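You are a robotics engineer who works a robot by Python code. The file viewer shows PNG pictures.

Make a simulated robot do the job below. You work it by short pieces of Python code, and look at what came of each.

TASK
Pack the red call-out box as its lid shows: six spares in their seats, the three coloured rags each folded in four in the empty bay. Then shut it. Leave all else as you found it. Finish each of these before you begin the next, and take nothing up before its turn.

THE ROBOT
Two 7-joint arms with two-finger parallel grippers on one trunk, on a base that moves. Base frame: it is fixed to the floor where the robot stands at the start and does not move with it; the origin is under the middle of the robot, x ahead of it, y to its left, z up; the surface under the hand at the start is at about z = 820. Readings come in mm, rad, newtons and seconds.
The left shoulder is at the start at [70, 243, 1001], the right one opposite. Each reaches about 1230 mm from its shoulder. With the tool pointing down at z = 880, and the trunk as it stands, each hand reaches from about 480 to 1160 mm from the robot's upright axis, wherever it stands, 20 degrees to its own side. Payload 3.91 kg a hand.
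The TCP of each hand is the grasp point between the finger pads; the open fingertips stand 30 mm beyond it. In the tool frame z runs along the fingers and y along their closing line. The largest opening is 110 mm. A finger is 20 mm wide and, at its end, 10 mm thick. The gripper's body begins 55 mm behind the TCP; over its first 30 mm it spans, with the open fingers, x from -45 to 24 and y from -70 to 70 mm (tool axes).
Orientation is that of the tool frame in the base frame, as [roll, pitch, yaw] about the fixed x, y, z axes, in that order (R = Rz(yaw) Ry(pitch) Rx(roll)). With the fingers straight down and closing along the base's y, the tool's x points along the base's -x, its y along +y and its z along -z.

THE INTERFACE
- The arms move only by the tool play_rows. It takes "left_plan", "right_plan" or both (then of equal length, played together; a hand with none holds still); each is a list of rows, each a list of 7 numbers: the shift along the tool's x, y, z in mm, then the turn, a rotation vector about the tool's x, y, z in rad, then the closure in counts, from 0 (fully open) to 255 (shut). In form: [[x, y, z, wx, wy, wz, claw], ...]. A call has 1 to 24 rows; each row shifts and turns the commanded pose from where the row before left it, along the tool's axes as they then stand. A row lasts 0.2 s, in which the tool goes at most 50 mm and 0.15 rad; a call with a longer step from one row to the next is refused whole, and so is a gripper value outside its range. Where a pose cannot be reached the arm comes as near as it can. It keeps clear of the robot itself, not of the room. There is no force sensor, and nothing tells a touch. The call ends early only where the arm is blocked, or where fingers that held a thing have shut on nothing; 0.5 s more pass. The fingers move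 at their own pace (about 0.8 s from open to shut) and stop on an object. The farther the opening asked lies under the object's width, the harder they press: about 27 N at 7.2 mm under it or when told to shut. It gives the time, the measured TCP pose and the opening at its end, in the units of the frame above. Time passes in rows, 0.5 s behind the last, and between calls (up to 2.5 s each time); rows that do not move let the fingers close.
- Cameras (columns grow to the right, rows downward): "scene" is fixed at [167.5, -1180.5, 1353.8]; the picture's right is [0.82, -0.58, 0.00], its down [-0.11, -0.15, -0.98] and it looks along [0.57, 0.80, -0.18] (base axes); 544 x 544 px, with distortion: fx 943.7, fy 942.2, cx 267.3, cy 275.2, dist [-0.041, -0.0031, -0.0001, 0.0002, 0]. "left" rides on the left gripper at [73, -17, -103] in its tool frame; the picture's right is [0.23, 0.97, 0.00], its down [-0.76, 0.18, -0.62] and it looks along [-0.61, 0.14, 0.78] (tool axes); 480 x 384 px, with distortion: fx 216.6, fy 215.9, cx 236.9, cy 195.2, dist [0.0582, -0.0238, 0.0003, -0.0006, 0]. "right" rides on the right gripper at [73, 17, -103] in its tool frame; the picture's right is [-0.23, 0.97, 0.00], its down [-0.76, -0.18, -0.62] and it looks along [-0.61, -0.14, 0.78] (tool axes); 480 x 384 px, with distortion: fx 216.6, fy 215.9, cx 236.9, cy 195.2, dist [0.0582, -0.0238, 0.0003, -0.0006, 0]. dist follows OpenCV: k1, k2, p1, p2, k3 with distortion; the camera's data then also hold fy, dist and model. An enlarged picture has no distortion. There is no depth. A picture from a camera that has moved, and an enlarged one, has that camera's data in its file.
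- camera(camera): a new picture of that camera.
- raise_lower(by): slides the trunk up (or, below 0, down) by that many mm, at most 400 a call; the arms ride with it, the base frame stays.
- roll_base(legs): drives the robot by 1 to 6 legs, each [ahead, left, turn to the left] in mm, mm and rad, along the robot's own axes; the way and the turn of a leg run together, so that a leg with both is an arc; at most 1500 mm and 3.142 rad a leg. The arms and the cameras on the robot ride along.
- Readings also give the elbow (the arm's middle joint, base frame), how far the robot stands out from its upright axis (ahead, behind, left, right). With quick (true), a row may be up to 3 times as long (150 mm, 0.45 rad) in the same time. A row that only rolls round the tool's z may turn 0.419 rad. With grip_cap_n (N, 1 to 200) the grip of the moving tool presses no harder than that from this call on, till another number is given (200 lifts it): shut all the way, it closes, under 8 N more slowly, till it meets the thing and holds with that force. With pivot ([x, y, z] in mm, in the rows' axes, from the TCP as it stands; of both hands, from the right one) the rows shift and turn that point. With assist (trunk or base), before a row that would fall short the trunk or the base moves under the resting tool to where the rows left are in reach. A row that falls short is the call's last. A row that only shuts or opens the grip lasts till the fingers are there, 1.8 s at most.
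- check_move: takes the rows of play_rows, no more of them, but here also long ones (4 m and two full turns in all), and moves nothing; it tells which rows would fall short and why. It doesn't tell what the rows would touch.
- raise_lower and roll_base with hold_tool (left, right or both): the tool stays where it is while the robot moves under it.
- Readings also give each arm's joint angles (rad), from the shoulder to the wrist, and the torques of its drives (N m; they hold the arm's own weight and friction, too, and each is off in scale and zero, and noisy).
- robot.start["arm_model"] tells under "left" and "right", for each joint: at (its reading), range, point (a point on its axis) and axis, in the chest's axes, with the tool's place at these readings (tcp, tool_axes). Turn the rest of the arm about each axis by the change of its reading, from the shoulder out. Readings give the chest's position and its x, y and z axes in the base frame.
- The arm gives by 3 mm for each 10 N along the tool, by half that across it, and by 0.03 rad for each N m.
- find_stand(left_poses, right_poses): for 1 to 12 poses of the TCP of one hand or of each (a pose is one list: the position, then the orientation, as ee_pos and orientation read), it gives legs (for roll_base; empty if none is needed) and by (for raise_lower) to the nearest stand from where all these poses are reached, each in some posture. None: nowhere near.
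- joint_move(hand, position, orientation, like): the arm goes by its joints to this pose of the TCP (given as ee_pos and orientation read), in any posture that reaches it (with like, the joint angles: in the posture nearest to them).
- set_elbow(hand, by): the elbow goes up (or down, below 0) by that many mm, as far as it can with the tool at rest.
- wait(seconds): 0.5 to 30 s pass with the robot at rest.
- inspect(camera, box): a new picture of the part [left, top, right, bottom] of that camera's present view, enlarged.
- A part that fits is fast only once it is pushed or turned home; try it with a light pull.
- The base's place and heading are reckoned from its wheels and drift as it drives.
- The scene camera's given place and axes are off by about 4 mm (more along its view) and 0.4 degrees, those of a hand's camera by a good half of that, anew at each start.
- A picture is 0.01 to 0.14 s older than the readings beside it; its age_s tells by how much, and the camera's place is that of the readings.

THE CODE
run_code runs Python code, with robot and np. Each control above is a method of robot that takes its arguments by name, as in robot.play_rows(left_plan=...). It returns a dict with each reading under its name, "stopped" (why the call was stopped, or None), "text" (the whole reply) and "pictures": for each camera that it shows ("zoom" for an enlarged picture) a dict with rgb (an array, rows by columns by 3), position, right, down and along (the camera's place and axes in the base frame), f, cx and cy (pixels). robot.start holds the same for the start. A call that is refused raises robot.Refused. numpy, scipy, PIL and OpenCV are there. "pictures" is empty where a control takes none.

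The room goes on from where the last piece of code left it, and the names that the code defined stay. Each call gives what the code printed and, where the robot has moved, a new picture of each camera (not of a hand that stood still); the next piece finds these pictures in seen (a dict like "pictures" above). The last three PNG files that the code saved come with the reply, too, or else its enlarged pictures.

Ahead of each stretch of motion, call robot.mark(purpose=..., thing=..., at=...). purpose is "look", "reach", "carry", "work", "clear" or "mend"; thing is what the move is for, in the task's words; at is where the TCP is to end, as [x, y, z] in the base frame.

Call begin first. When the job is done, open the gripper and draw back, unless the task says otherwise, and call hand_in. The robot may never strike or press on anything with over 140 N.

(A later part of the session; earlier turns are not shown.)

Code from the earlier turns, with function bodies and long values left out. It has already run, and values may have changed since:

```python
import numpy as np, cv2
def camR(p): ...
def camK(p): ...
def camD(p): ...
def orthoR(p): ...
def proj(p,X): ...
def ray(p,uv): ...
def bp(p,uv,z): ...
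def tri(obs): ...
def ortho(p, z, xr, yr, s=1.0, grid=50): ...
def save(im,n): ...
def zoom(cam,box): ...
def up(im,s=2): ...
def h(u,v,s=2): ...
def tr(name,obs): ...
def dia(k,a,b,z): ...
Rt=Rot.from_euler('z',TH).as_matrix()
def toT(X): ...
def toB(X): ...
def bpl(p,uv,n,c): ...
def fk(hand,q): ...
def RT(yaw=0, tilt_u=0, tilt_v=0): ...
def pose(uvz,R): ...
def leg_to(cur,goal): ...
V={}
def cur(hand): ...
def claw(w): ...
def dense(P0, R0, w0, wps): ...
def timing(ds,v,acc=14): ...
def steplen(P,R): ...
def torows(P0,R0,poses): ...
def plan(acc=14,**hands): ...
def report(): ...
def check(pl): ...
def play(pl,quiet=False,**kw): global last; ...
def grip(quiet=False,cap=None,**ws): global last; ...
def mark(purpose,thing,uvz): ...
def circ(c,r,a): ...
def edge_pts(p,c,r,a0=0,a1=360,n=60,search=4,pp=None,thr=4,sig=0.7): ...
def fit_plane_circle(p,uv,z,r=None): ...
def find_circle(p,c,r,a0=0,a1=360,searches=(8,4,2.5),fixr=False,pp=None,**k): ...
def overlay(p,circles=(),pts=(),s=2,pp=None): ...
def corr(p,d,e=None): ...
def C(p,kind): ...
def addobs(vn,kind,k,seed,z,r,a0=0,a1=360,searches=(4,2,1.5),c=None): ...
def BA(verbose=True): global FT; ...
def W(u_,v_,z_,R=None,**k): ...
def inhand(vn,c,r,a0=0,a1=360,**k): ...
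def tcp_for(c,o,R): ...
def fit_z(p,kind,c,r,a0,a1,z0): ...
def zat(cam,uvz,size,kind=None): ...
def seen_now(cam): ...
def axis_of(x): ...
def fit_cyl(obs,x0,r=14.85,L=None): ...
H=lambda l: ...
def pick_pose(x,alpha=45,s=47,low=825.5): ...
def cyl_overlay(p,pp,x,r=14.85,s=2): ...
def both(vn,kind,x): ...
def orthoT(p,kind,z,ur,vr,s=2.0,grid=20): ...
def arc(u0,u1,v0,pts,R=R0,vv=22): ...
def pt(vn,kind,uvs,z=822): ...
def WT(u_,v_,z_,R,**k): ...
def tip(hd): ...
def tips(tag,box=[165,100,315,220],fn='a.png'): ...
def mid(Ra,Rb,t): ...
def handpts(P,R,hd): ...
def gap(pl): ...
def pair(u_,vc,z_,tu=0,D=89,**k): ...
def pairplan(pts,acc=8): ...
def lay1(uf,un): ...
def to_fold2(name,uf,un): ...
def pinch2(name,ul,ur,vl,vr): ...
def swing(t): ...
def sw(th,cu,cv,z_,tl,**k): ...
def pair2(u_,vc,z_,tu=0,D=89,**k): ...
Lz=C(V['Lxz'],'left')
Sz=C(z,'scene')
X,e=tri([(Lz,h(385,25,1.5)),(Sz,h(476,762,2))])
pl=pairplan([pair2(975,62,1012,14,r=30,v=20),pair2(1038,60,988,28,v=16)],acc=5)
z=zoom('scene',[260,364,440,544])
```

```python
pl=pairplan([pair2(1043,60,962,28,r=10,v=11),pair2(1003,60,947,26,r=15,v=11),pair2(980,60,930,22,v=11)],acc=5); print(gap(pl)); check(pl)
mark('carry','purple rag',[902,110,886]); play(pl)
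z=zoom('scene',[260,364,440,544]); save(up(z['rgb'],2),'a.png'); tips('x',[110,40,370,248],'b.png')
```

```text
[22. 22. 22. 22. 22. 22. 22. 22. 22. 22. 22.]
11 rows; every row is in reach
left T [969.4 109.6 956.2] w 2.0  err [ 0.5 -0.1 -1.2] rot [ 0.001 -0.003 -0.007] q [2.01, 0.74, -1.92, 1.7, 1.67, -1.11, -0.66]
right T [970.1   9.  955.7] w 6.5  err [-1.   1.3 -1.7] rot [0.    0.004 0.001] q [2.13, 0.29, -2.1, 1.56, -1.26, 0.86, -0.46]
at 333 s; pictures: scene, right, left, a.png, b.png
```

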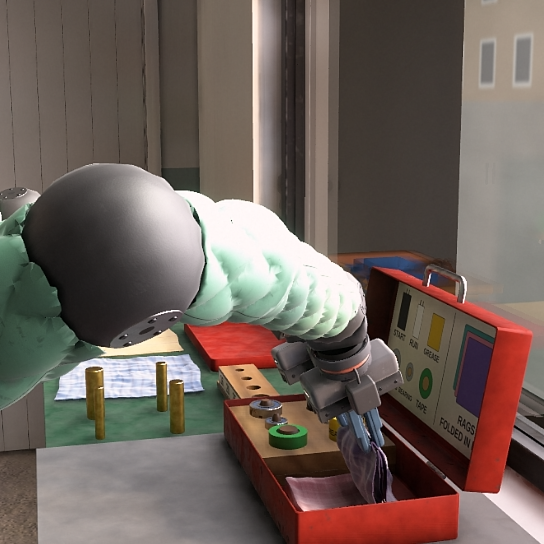

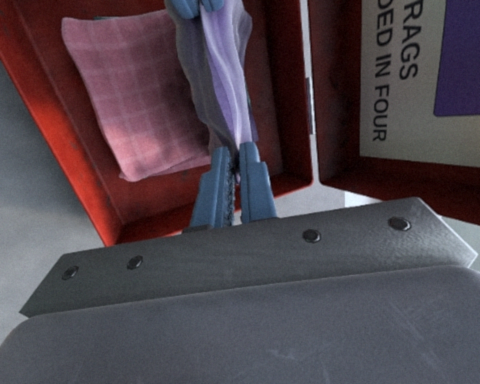

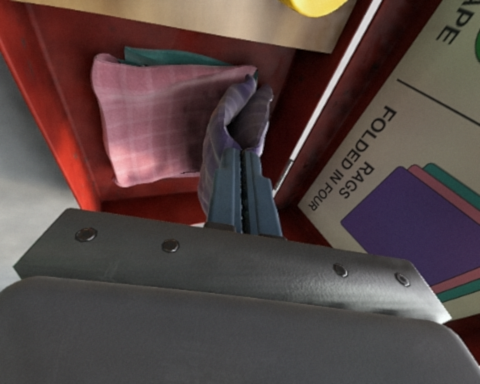

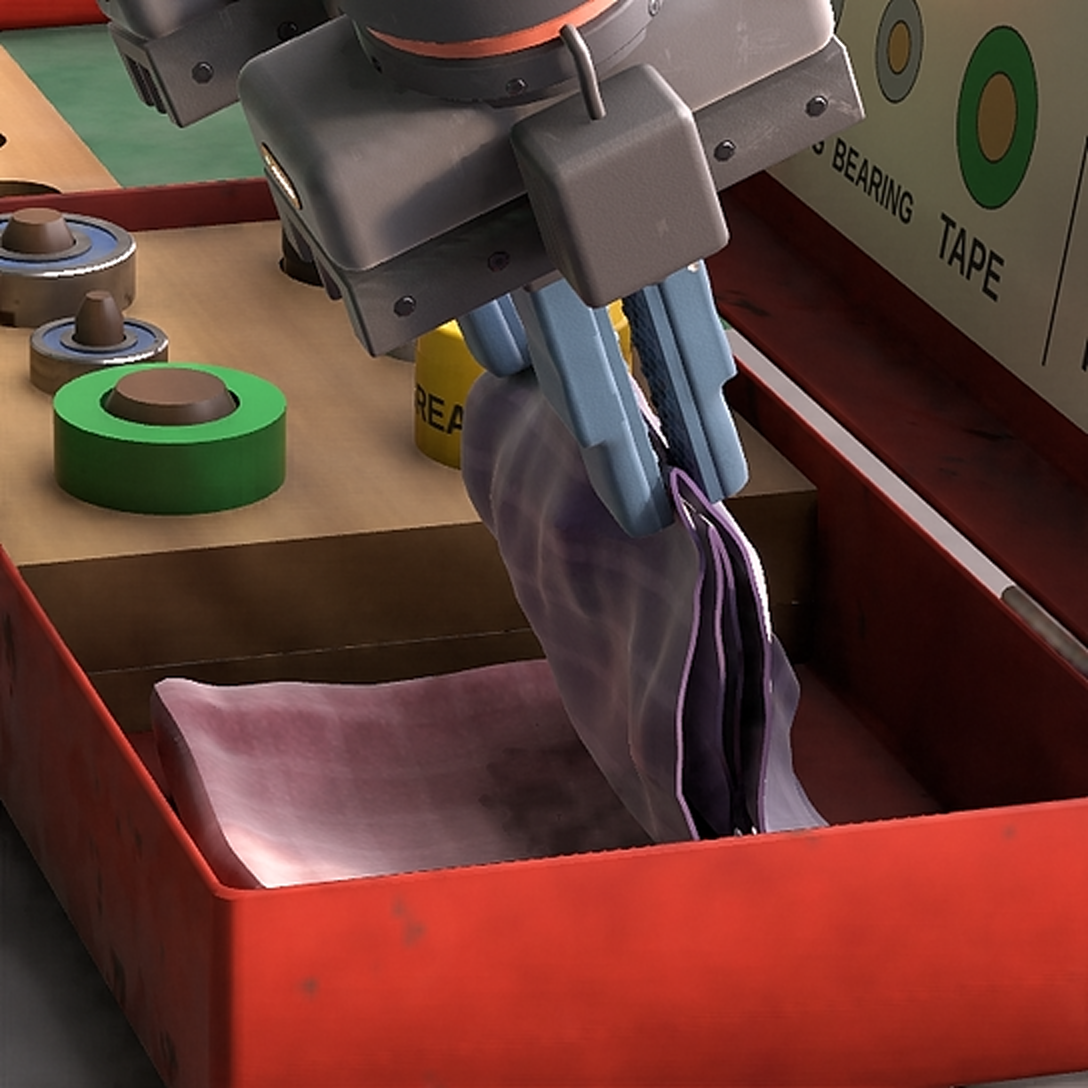

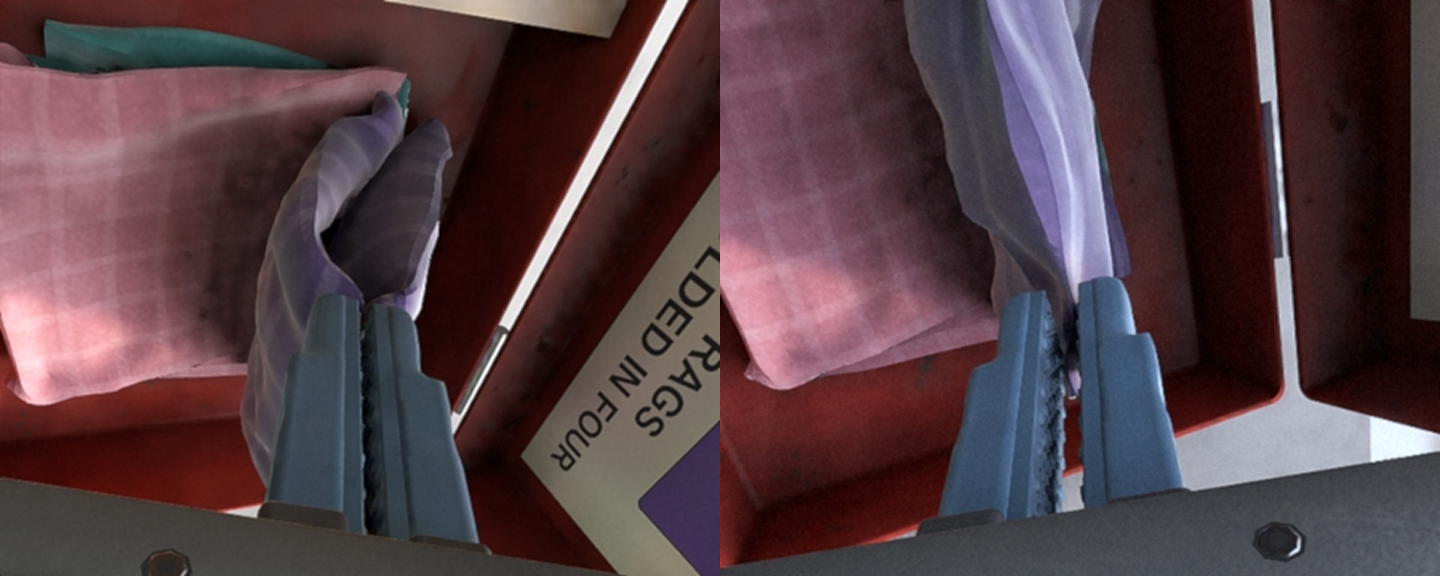

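```python
pl=pairplan([pair2(948,60,903,15,r=15,v=12),pair2(918,60,870,6,r=10,v=12),pair2(904,60,853,2,v=9)],acc=5); print(gap(pl)); check(pl)
play(pl)
z=zoom('scene',[260,364,440,544]); save(up(z['rgb'],2),'a.png'); tips('x',[130,20,470,292],'b.png')
```

```text
[22. 22. 22. 22. 22. 22. 22. 22. 22. 22. 22. 22.]
12 rows; every row is in reach
left T [903.3 109.5 881.9] w 2.0  err [ 0.4 -0.2 -0.6] rot [-0.002  0.002 -0.003] q [1.94, 0.75, -1.94, 1.73, 1.9, -1.26, -0.68]
right T [904.2   9.  881.1] w 6.5  err [-0.8  1.2 -1.4] rot [0.002 0.006 0.001] q [2.02, 0.32, -2.05, 1.59, -1.03, 1.01, -0.52]
at 336 s; pictures: scene, right, left, a.png, b.png
```

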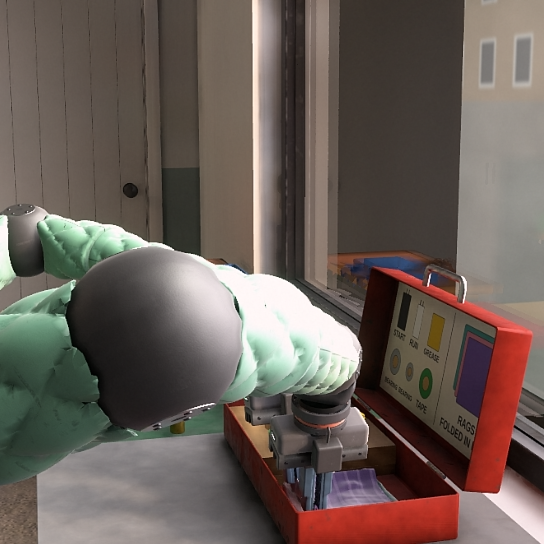

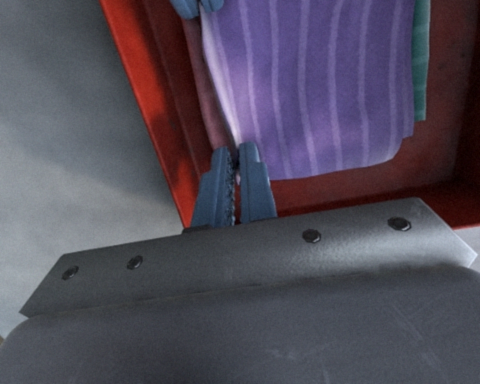

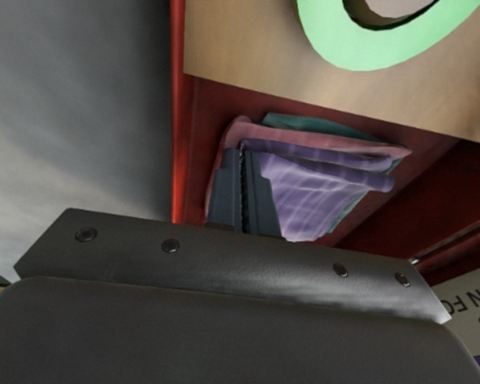

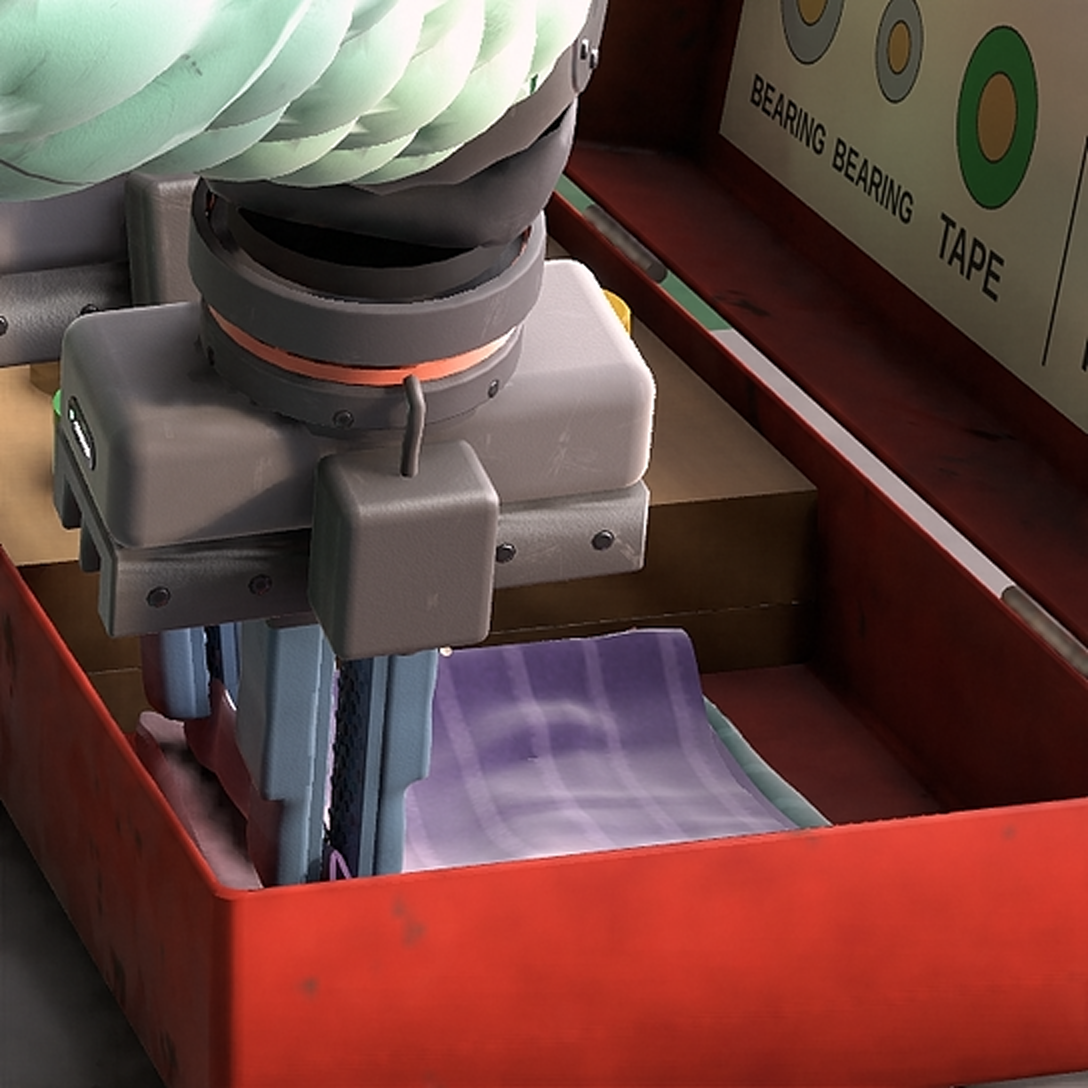

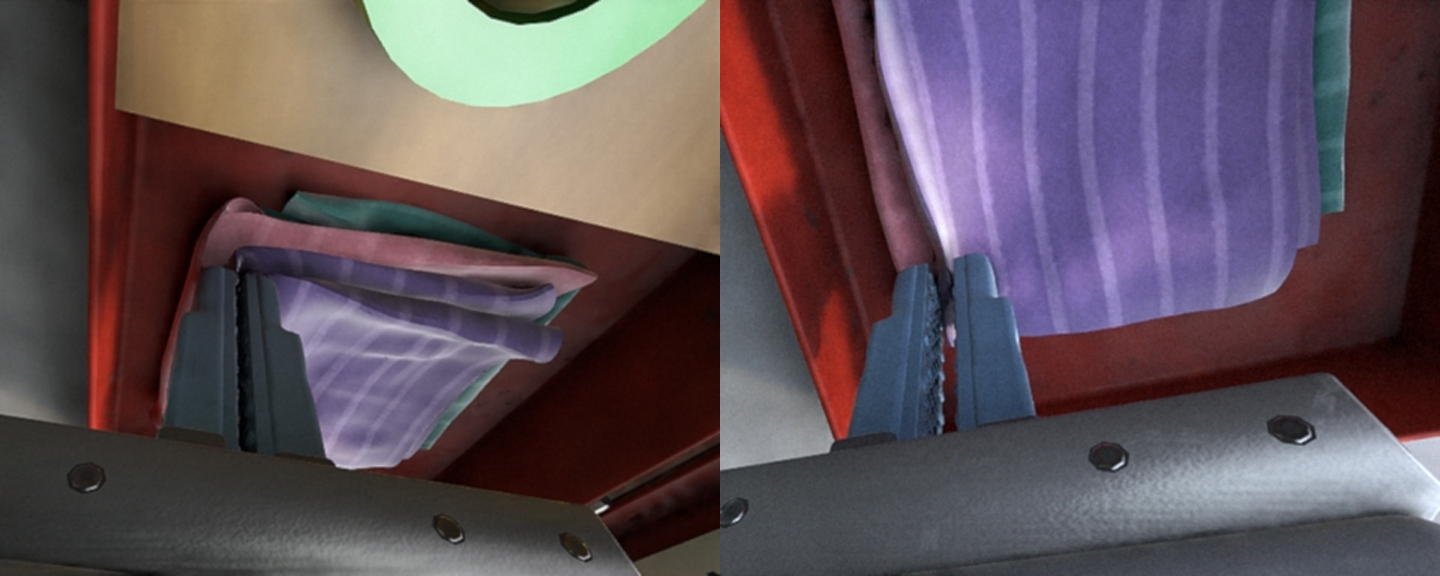

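```python
mark('clear','purple rag',[925,110,985])
pl=pairplan([pair2(903,60,855,2,w=21,v=1,r=0.5),pair2(900,60,890,2,r=15,v=14),pair2(920,60,958,2,D=100,v=25)],acc=8)
print(gap(pl)); print(np.round([[*toT(p[0]),p[2]] for p in pl['left'][1]],1))
play(pl)
z=zoom('scene',[260,364,440,544]); save(up(z['rgb'],2),'a.png')
a=seen_now('left'); b=seen_now('right'); V['Lp5']=a; V['Rp5']=b
save(np.hstack([orthoT(a,'left',848,(850,1090),(-60,180),3.2),orthoT(b,'right',848,(850,1090),(-60,180),3.2)]),'b.png')
```

```text
[22. 22. 22. 22. 22. 23. 25. 27. 29. 30. 30.]
[[902.6 109.7 883.3   8.1]
 [902.2 109.7 884.1  16.9]
 [901.8 109.7 886.1  21. ]
 [901.1 109.7 894.2  21. ]
 [900.1 109.7 907.   21. ]
 [900.4 110.  920.   21. ]
 [904.  111.1 936.5  21. ]
 [910.2 112.8 957.7  21. ]
 [915.1 114.1 974.3  21. ]
 [918.  114.9 984.2  21. ]
 [919.  115.2 987.5  21. ]]
left T [919.1 115.2 986.6] w 21.0  err [ 0.2  0.  -0.9] rot [-0.007 -0.003 -0.002] q [2.03, 0.73, -1.88, 1.65, 1.99, -1.39, -0.73]
right T [920.1   3.4 985.9] w 21.0  err [-0.9  1.1 -1.6] rot [ 0.003 -0.     0.002] q [2.09, 0.32, -1.99, 1.51, -0.94, 1.14, -0.58]
at 340 s; pictures: scene, right, left, a.png, b.png
```

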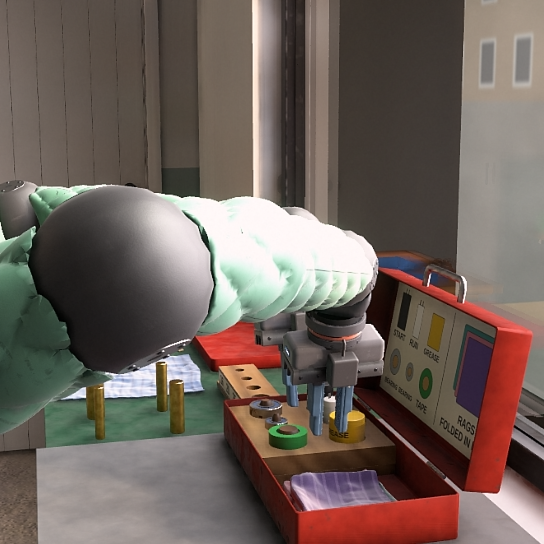

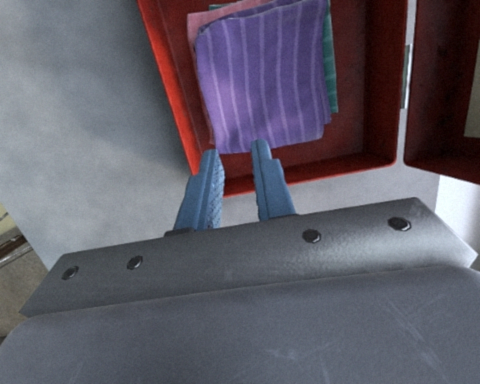

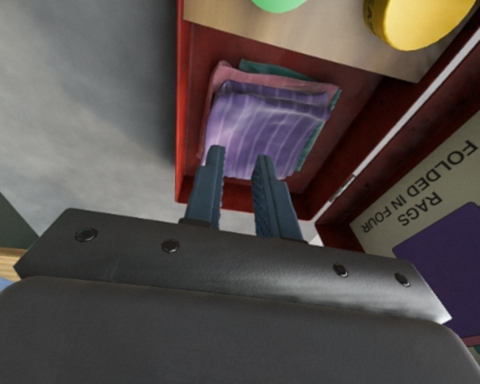

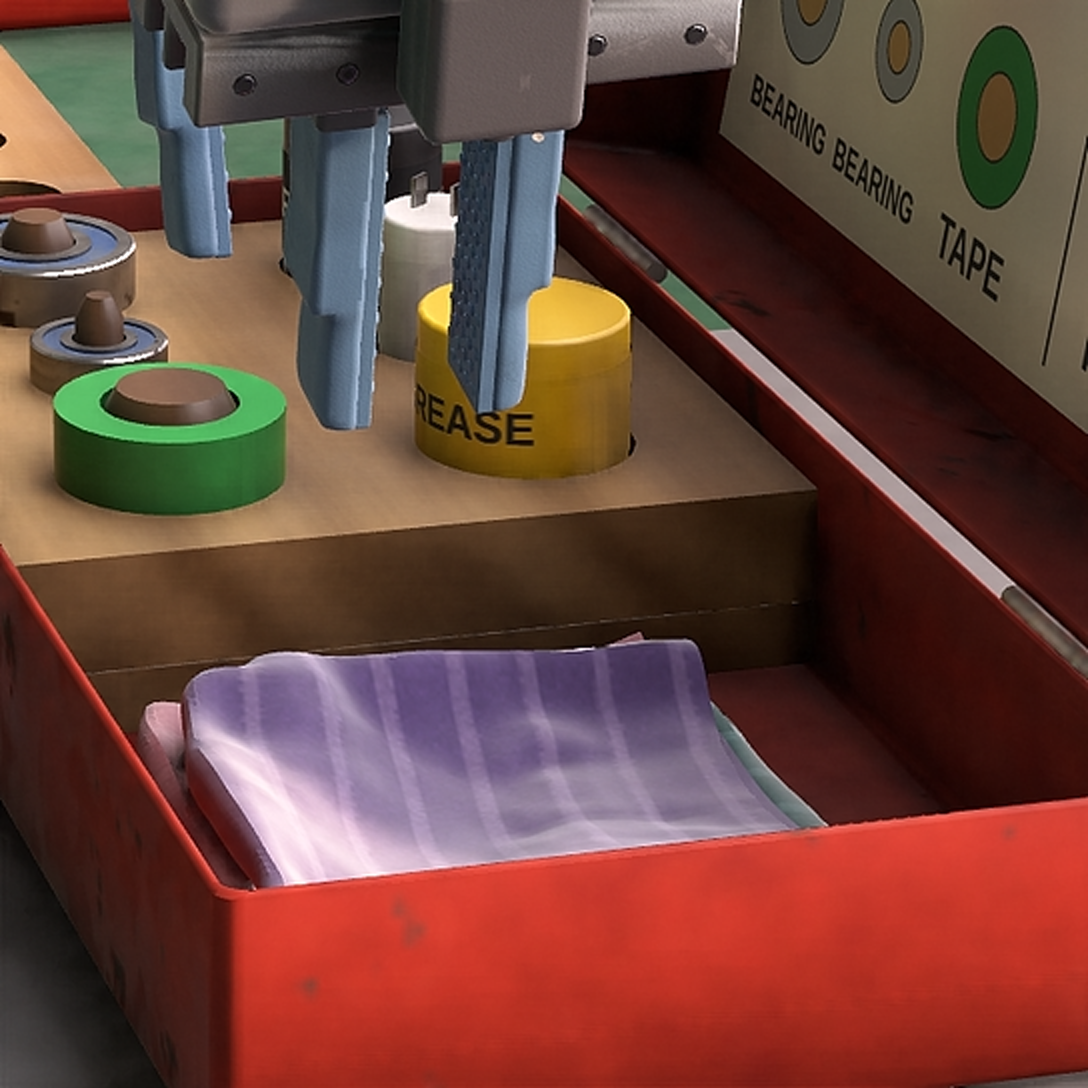

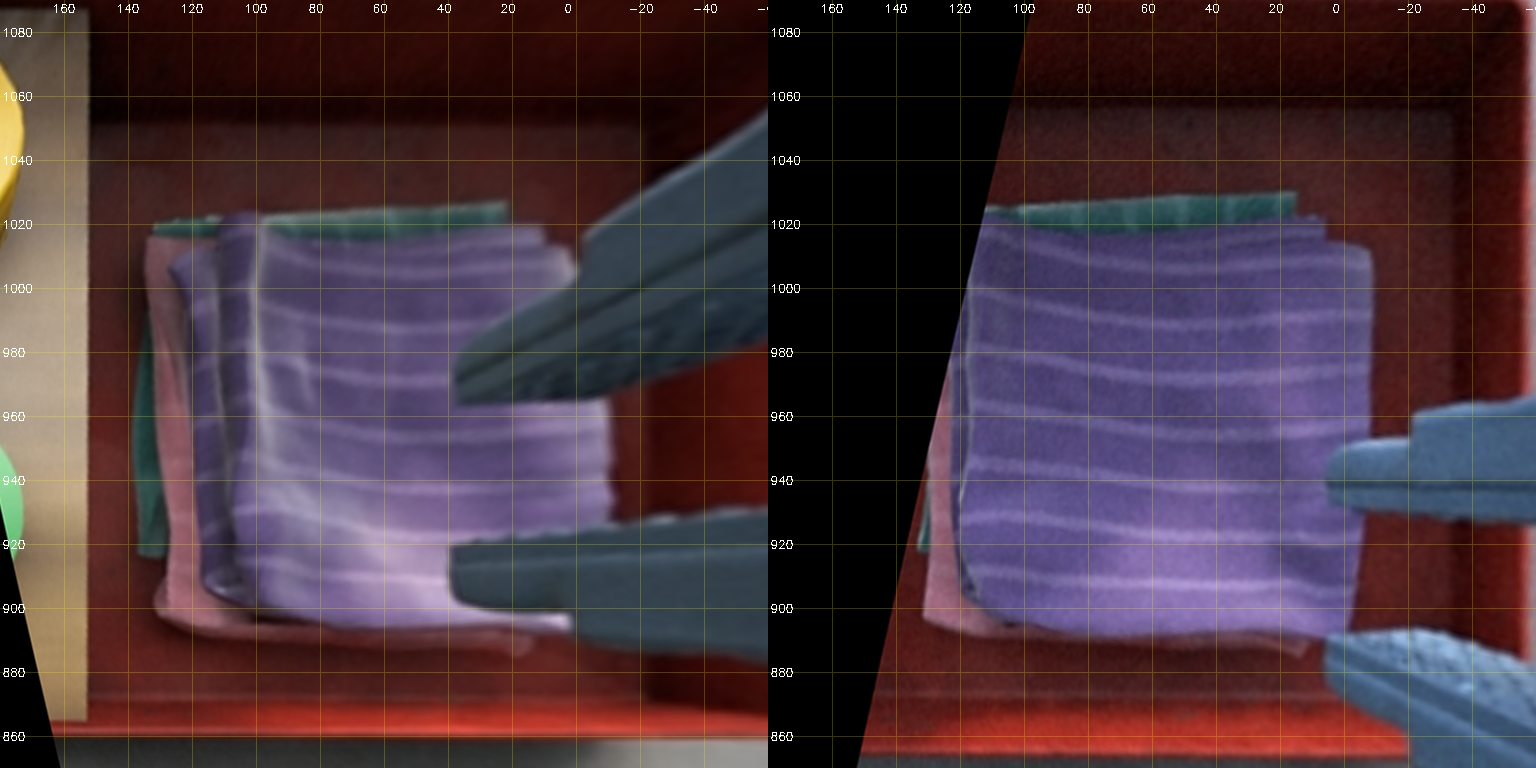

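```python
zh=zoom('scene',[405,245,495,335]); zs=zoom('scene',[235,350,385,500]); zl=zoom('scene',[345,250,544,510])
V['Sh']=zh; V['Sl']=zl
save(np.hstack([up(zh['rgb'],1.75),up(zs['rgb'],1.75)]),'a.png'); save(up(zl['rgb'],2),'b.png')
```

```text
at 340 s; pictures: a.png, b.png
```

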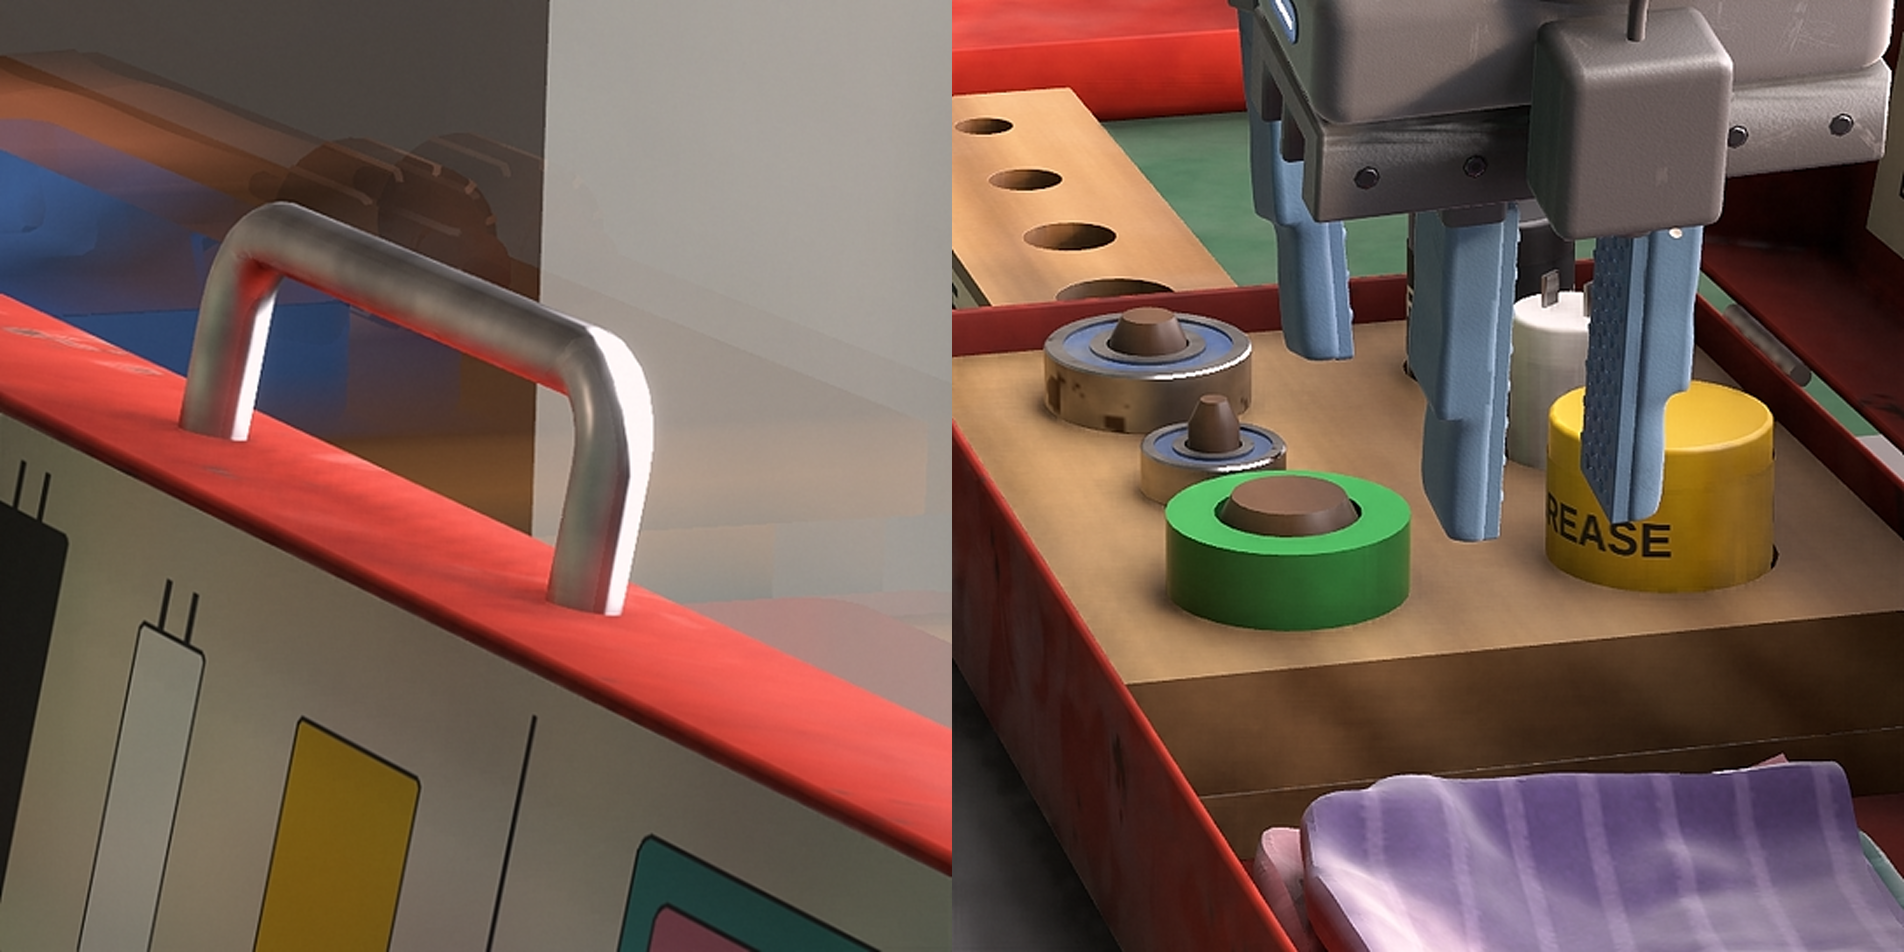

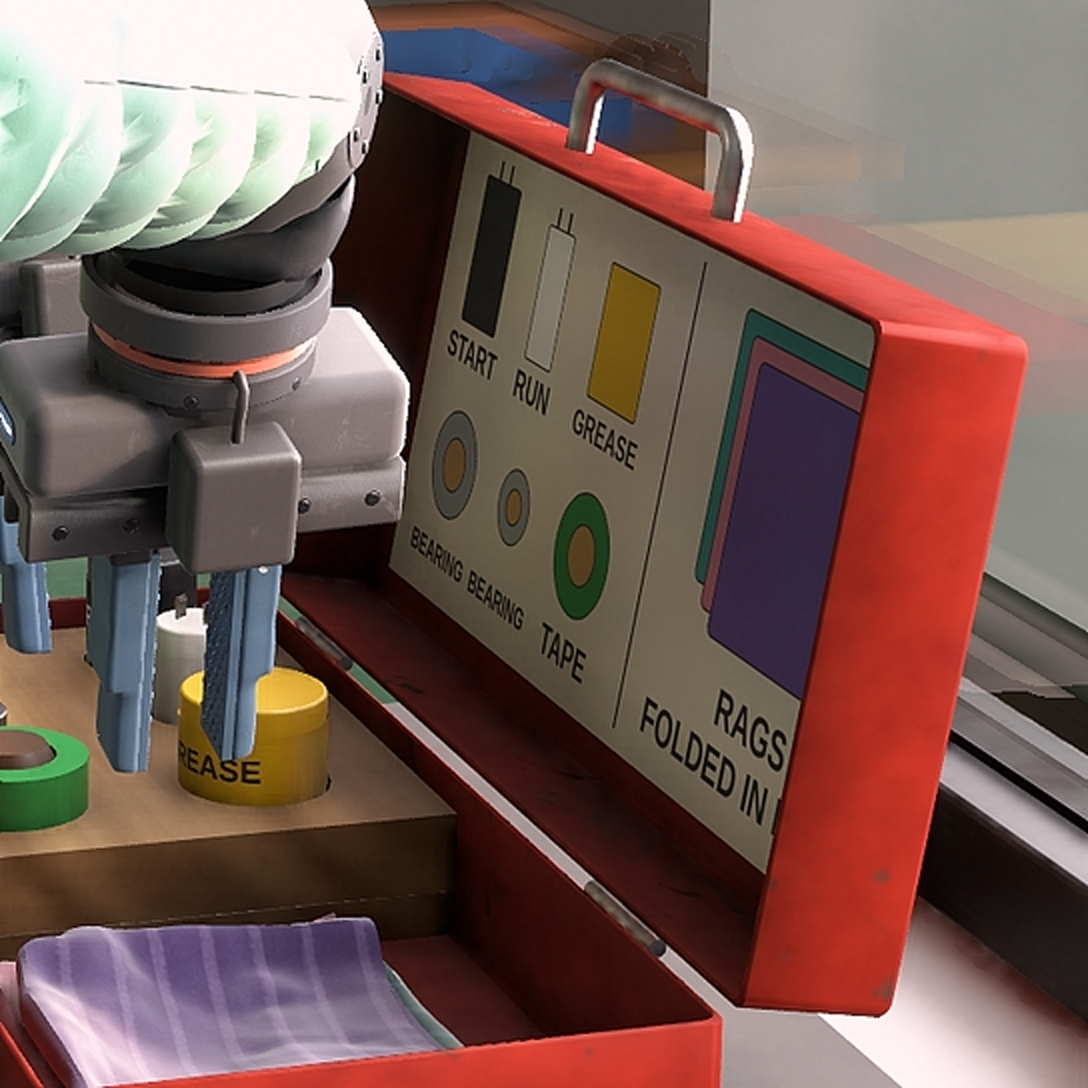

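```python
from scipy.optimize import least_squares
Sh=C(V['Sh'],'scene'); Sl=C(V['Sl'],'scene')
def sym(p,qa,qb,x0,vm=172):
    f=lambda x: np.r_[proj(p,toB([x[0],vm+x[2],x[1]]))[0]-qa,proj(p,toB([x[0],vm-x[2],x[1]]))[0]-qb]
    r=least_squares(f,x0); return np.round(r.x,1),np.round(r.fun,1)
print('post bases',sym(Sh,h(215,430,1.75),h(588,603,1.75),[1140,1080,50]))
# bar: axis passes through these, fit line
for vm in (172,):
    print('bar',sym(Sh,h(248,222,1.75),h(625,395,1.75),[1145,1110,50],vm))
print('hinges',sym(Sl,h(322,642),h(625,917),[1079,878,130]))
for nm,q in [('lid open edge top',(880,323)),('lid top outer',(1026,342)),('lid open edge low',(745,1005)),('lid low outer',(890,1015)),('box rear corner',(720,1018))]:
    print(nm,np.round(toT(bpl(Sl,h(*q),Rt[:,1],toB([0,-45,0])@Rt[:,1])[0]),1))
print('rod dia', 72/1.75/Sh['f']*np.linalg.norm(toB([1143,120,1090])-Sh['position']))
```

```text
post bases (array([1142.5, 1082.1,   59.9]), array([ 0.1, -0.2, -0.1,  0.2]))
bar (array([1146.6, 1110.3,   60.8]), array([-1.7,  4.2,  1.6, -3.9]))
hinges (array([1077.3,  878.3,  140. ]), array([-0.1,  0.1,  0. , -0.1]))
lid open edge top [1115.5  -45.  1085.4]
lid top outer [1162.3  -45.  1076.8]
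lid open edge low [1081.  -45.  881.]
lid low outer [1128.3  -45.   872.7]
box rear corner [1073.2  -45.   877.8]
rod dia 9.536327422550967
at 340 s; pictures: none, as the robot has not moved
```

```python
HG=np.array([1077.3,878.3]); BAR=np.array([1147.3,1111.]); VH=172
def barpos(phi):
    a=np.radians(phi); d=BAR-HG; return HG+np.array([d[0]*np.cos(a)-d[1]*np.sin(a),d[0]*np.sin(a)+d[1]*np.cos(a)])
def onbar(phi,t,depth=12,lat=0,**k):
    b=barpos(phi); tt=np.radians(t); p=b+depth*np.array([np.sin(tt),-np.cos(tt)])+lat*np.array([np.cos(tt),np.sin(tt)])
    return WT(p[0],VH,p[1],RT(-90,t,0),**k)
T0,T1=22,58
tl=lambda phi: T0+(T1-T0)*(phi/100)**1.6
Lw=[WT(935,135,1060,RT(-90,8,-6),r=50,w=30),WT(1040,165,1175,RT(-90,18,-1),r=50),onbar(0,T0,-35)]
Rw=[WT(890,-50,1010,RT(-90,0,12),r=50),WT(670,-250,1010,RT(-90,0,5))]
full=plan(left=Lw+[onbar(0,T0)]+[onbar(p,tl(p),r=5) for p in range(10,101,10)],right=Rw); check(full)
print(barpos(99.5))
pl=plan(left=Lw,right=Rw); print(gap(pl)); check(pl)
```

```text
23 rows; every row is in reach
[836.23800811 908.93341422]
[ 32.  41.  61.  95. 142. 191. 246. 307. 369. 419. 450. 460.]
12 rows; every row is in reach
at 340 s; pictures: scene
```

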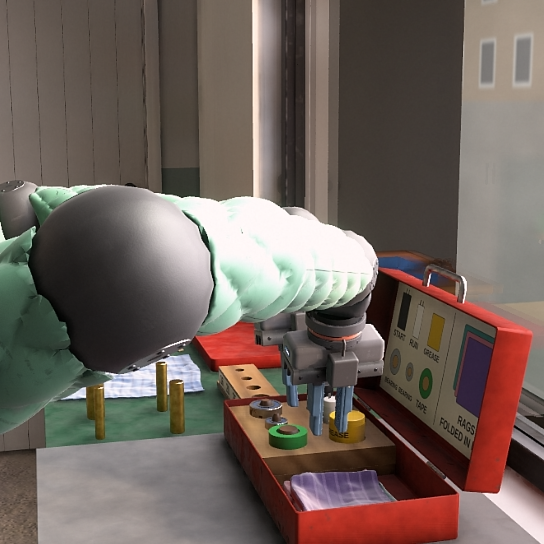

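```python
mark('reach','lid of the call-out box',list(toT(Lw[-1]['p']))); play(pl)
a=seen_now('left'); V['Lh1']=a; za=zoom('left',[150,70,330,214]); V['Lh1z']=za
zs=zoom('scene',[385,205,505,325]); V['Sh1']=zs
save(np.hstack([up(za['rgb'],2),cv2.resize(zs['rgb'],(768,768))]),'a.png')
```

```text
left T [1122.8  170.9 1170.4] w 29.0  err [-0.1 -1.1 -0.9] rot [-0.002  0.001 -0.002] q [2.09, 0.47, -1.87, 1.0, 1.8, -1.43, -1.07]
right T [ 668.8 -250.9 1038.8] w 21.0  err [-1.2  1.7 -1.1] rot [ 0.007  0.004 -0.003] q [2.45, 0.85, -2.09, 2.17, -0.98, 1.35, -0.44]
at 343 s; pictures: scene, right, left, a.png
```

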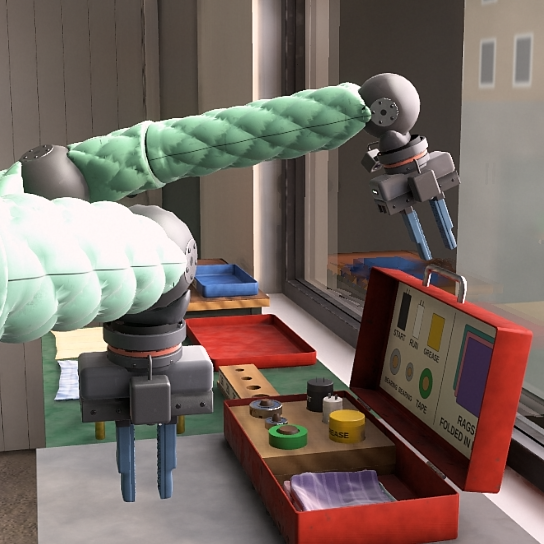

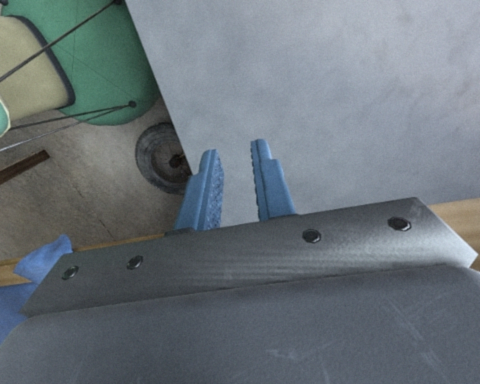

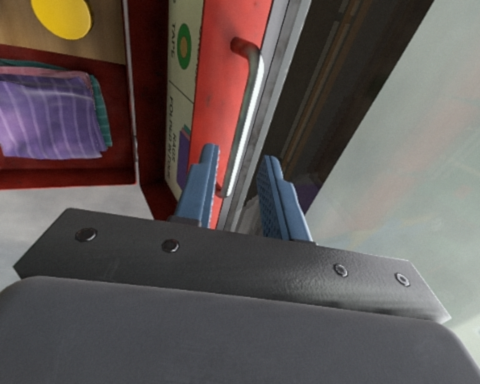

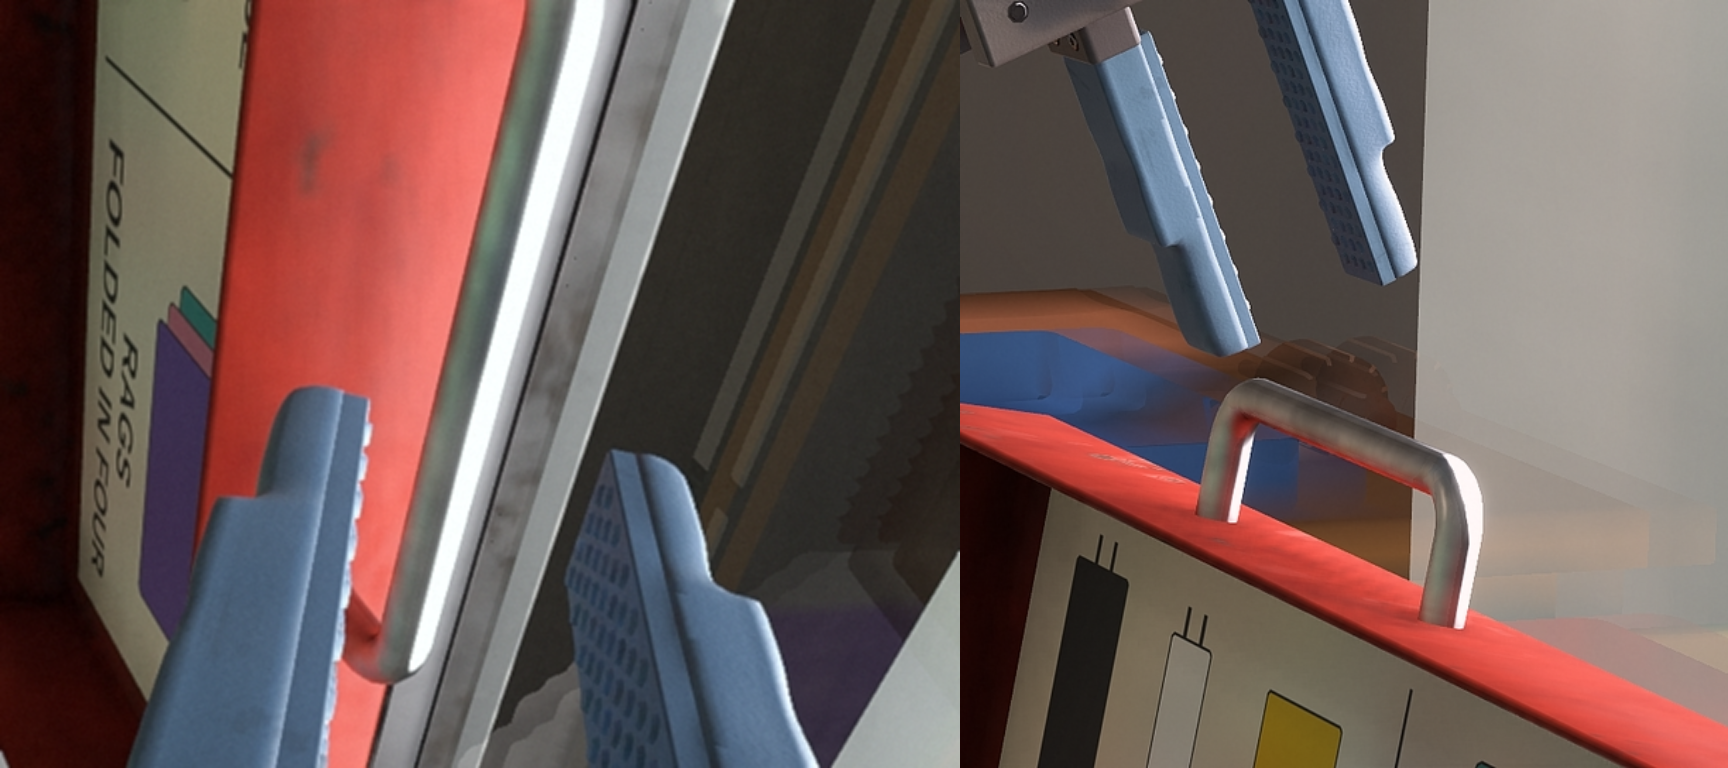

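```python
report()
La=C(V['Lh1z'],'left'); Sh=C(V['Sh'],'scene')
def plane(p,q1,q2):
    n=np.cross(ray(p,q1)[0],ray(p,q2)[0]); n/=np.linalg.norm(n); return n,n@p['position']
n1,c1=plane(La,h(566,20),h(412,620))
n2,c2=plane(Sh,h(330,247,1.75),h(540,343,1.75))
for v_ in (140,172,204):
    n3=Rt[:,1]; c3=toB([0,v_,0])@n3
    print(np.round(toT(np.linalg.solve(np.array([n1,n2,n3]),[c1,c2,c3])),1))
im=up(V['Lh1z']['rgb'],2).copy()
for v_ in range(120,215,10):
    q=proj(La,toB([BAR[0],v_,BAR[1]]))[0]; cv2.circle(im,(int(q[0]*2+.5),int(q[1]*2+.5)),3,(0,0,255),-1)
im2=up(V['Sh']['rgb'],1.75).copy()
for v_ in range(120,225,10):
    q=proj(Sh,toB([BAR[0],v_,BAR[1]]))[0]; cv2.circle(im2,(int(q[0]*1.75+.4),int(q[1]*1.75+.4)),3,(0,0,255),-1)
save(np.hstack([im,im2[:768]]),'a.png')
```

```text
left T [1122.8  170.9 1170.4] w 29.0  err [-0.1 -1.1 -0.9] rot [-0.002  0.001 -0.002] q [2.09, 0.47, -1.87, 1.0, 1.8, -1.43, -1.07]
right T [ 668.8 -250.9 1038.8] w 21.0  err [-1.2  1.7 -1.1] rot [ 0.007  0.004 -0.003] q [2.45, 0.85, -2.09, 2.17, -0.98, 1.35, -0.44]
[1147.5  140.  1111.1]
[1147.2  172.  1111.9]
[1146.8  204.  1112.7]
at 343 s; pictures: a.png
```

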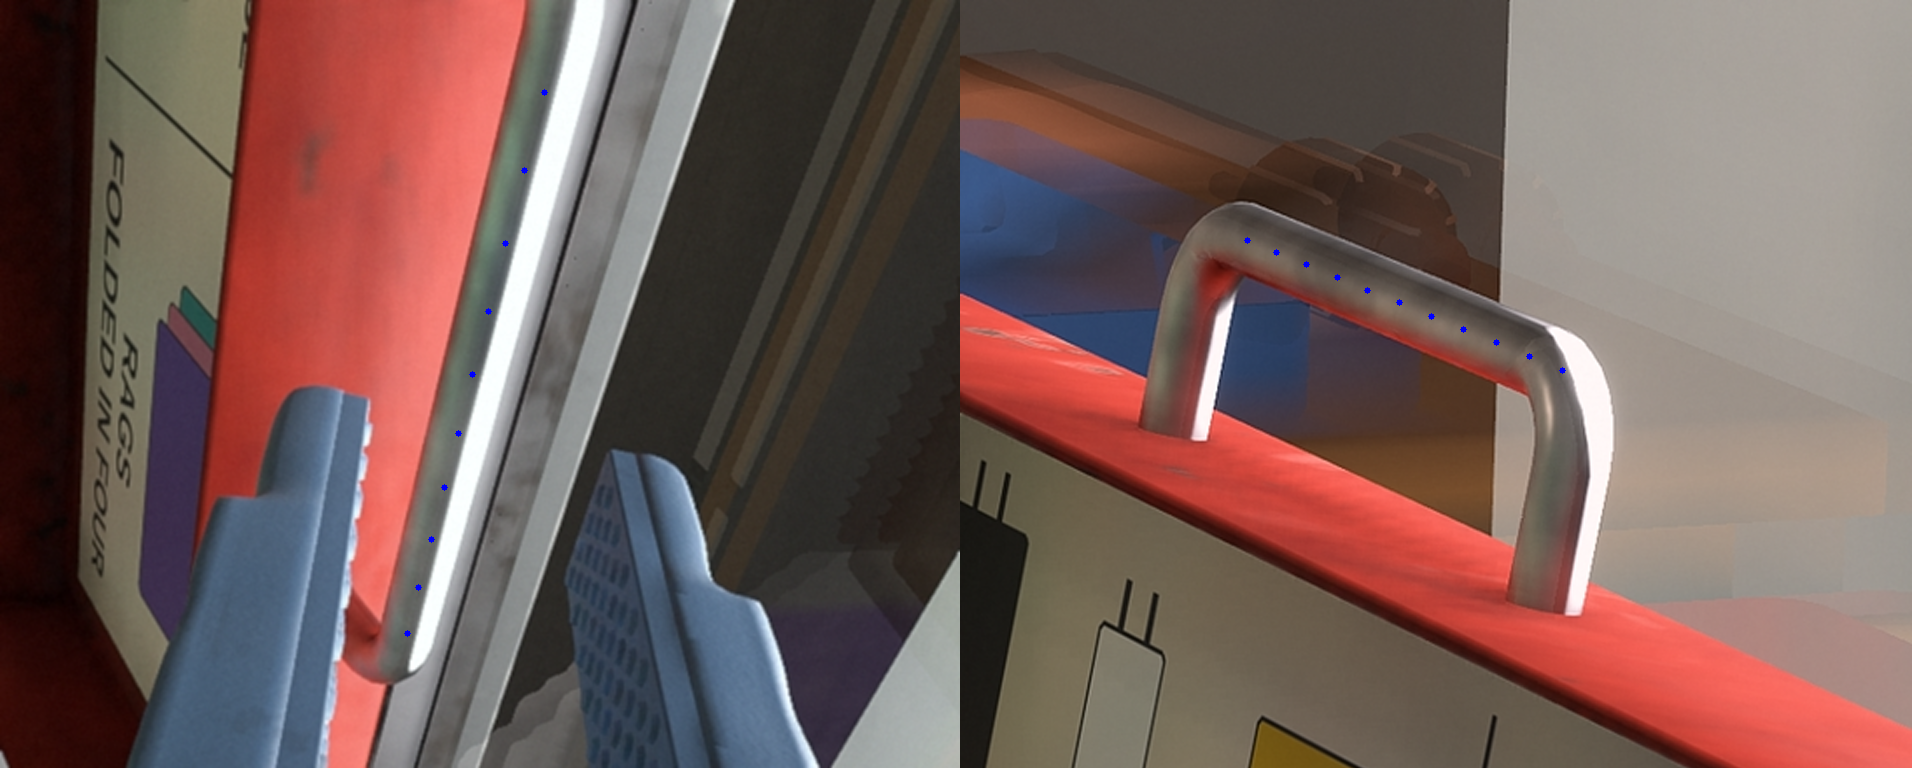

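```python
BAR=np.array([1147.2,1111.6])
w1=onbar(0,T0,0,w=24,r=2); w2=onbar(0,T0,14,w=13.5,v=7)
pl=plan(acc=8,left=[w1,w2])
mark('reach','lid of the call-out box',list(toT(w2['p']))); play(pl)
zs=zoom('scene',[385,215,505,335]); za=zoom('left',[170,90,310,202])
save(np.hstack([up(za['rgb'],2),cv2.resize(zs['rgb'],(768,768))]),'a.png')
```

```text
left T [1140.9  170.9 1126. ] w 13.0  err [-0.4 -1.1 -0.4] rot [-0.002  0.    -0.004] q [2.05, 0.46, -1.88, 0.99, 1.79, -1.38, -1.07]
right T [ 668.8 -251.  1038.8] w 21.0  err [-1.2  1.6 -1.1] rot [ 0.007  0.004 -0.003] q [2.45, 0.85, -2.09, 2.17, -0.98, 1.35, -0.44]
at 345 s; pictures: scene, left, a.png
```

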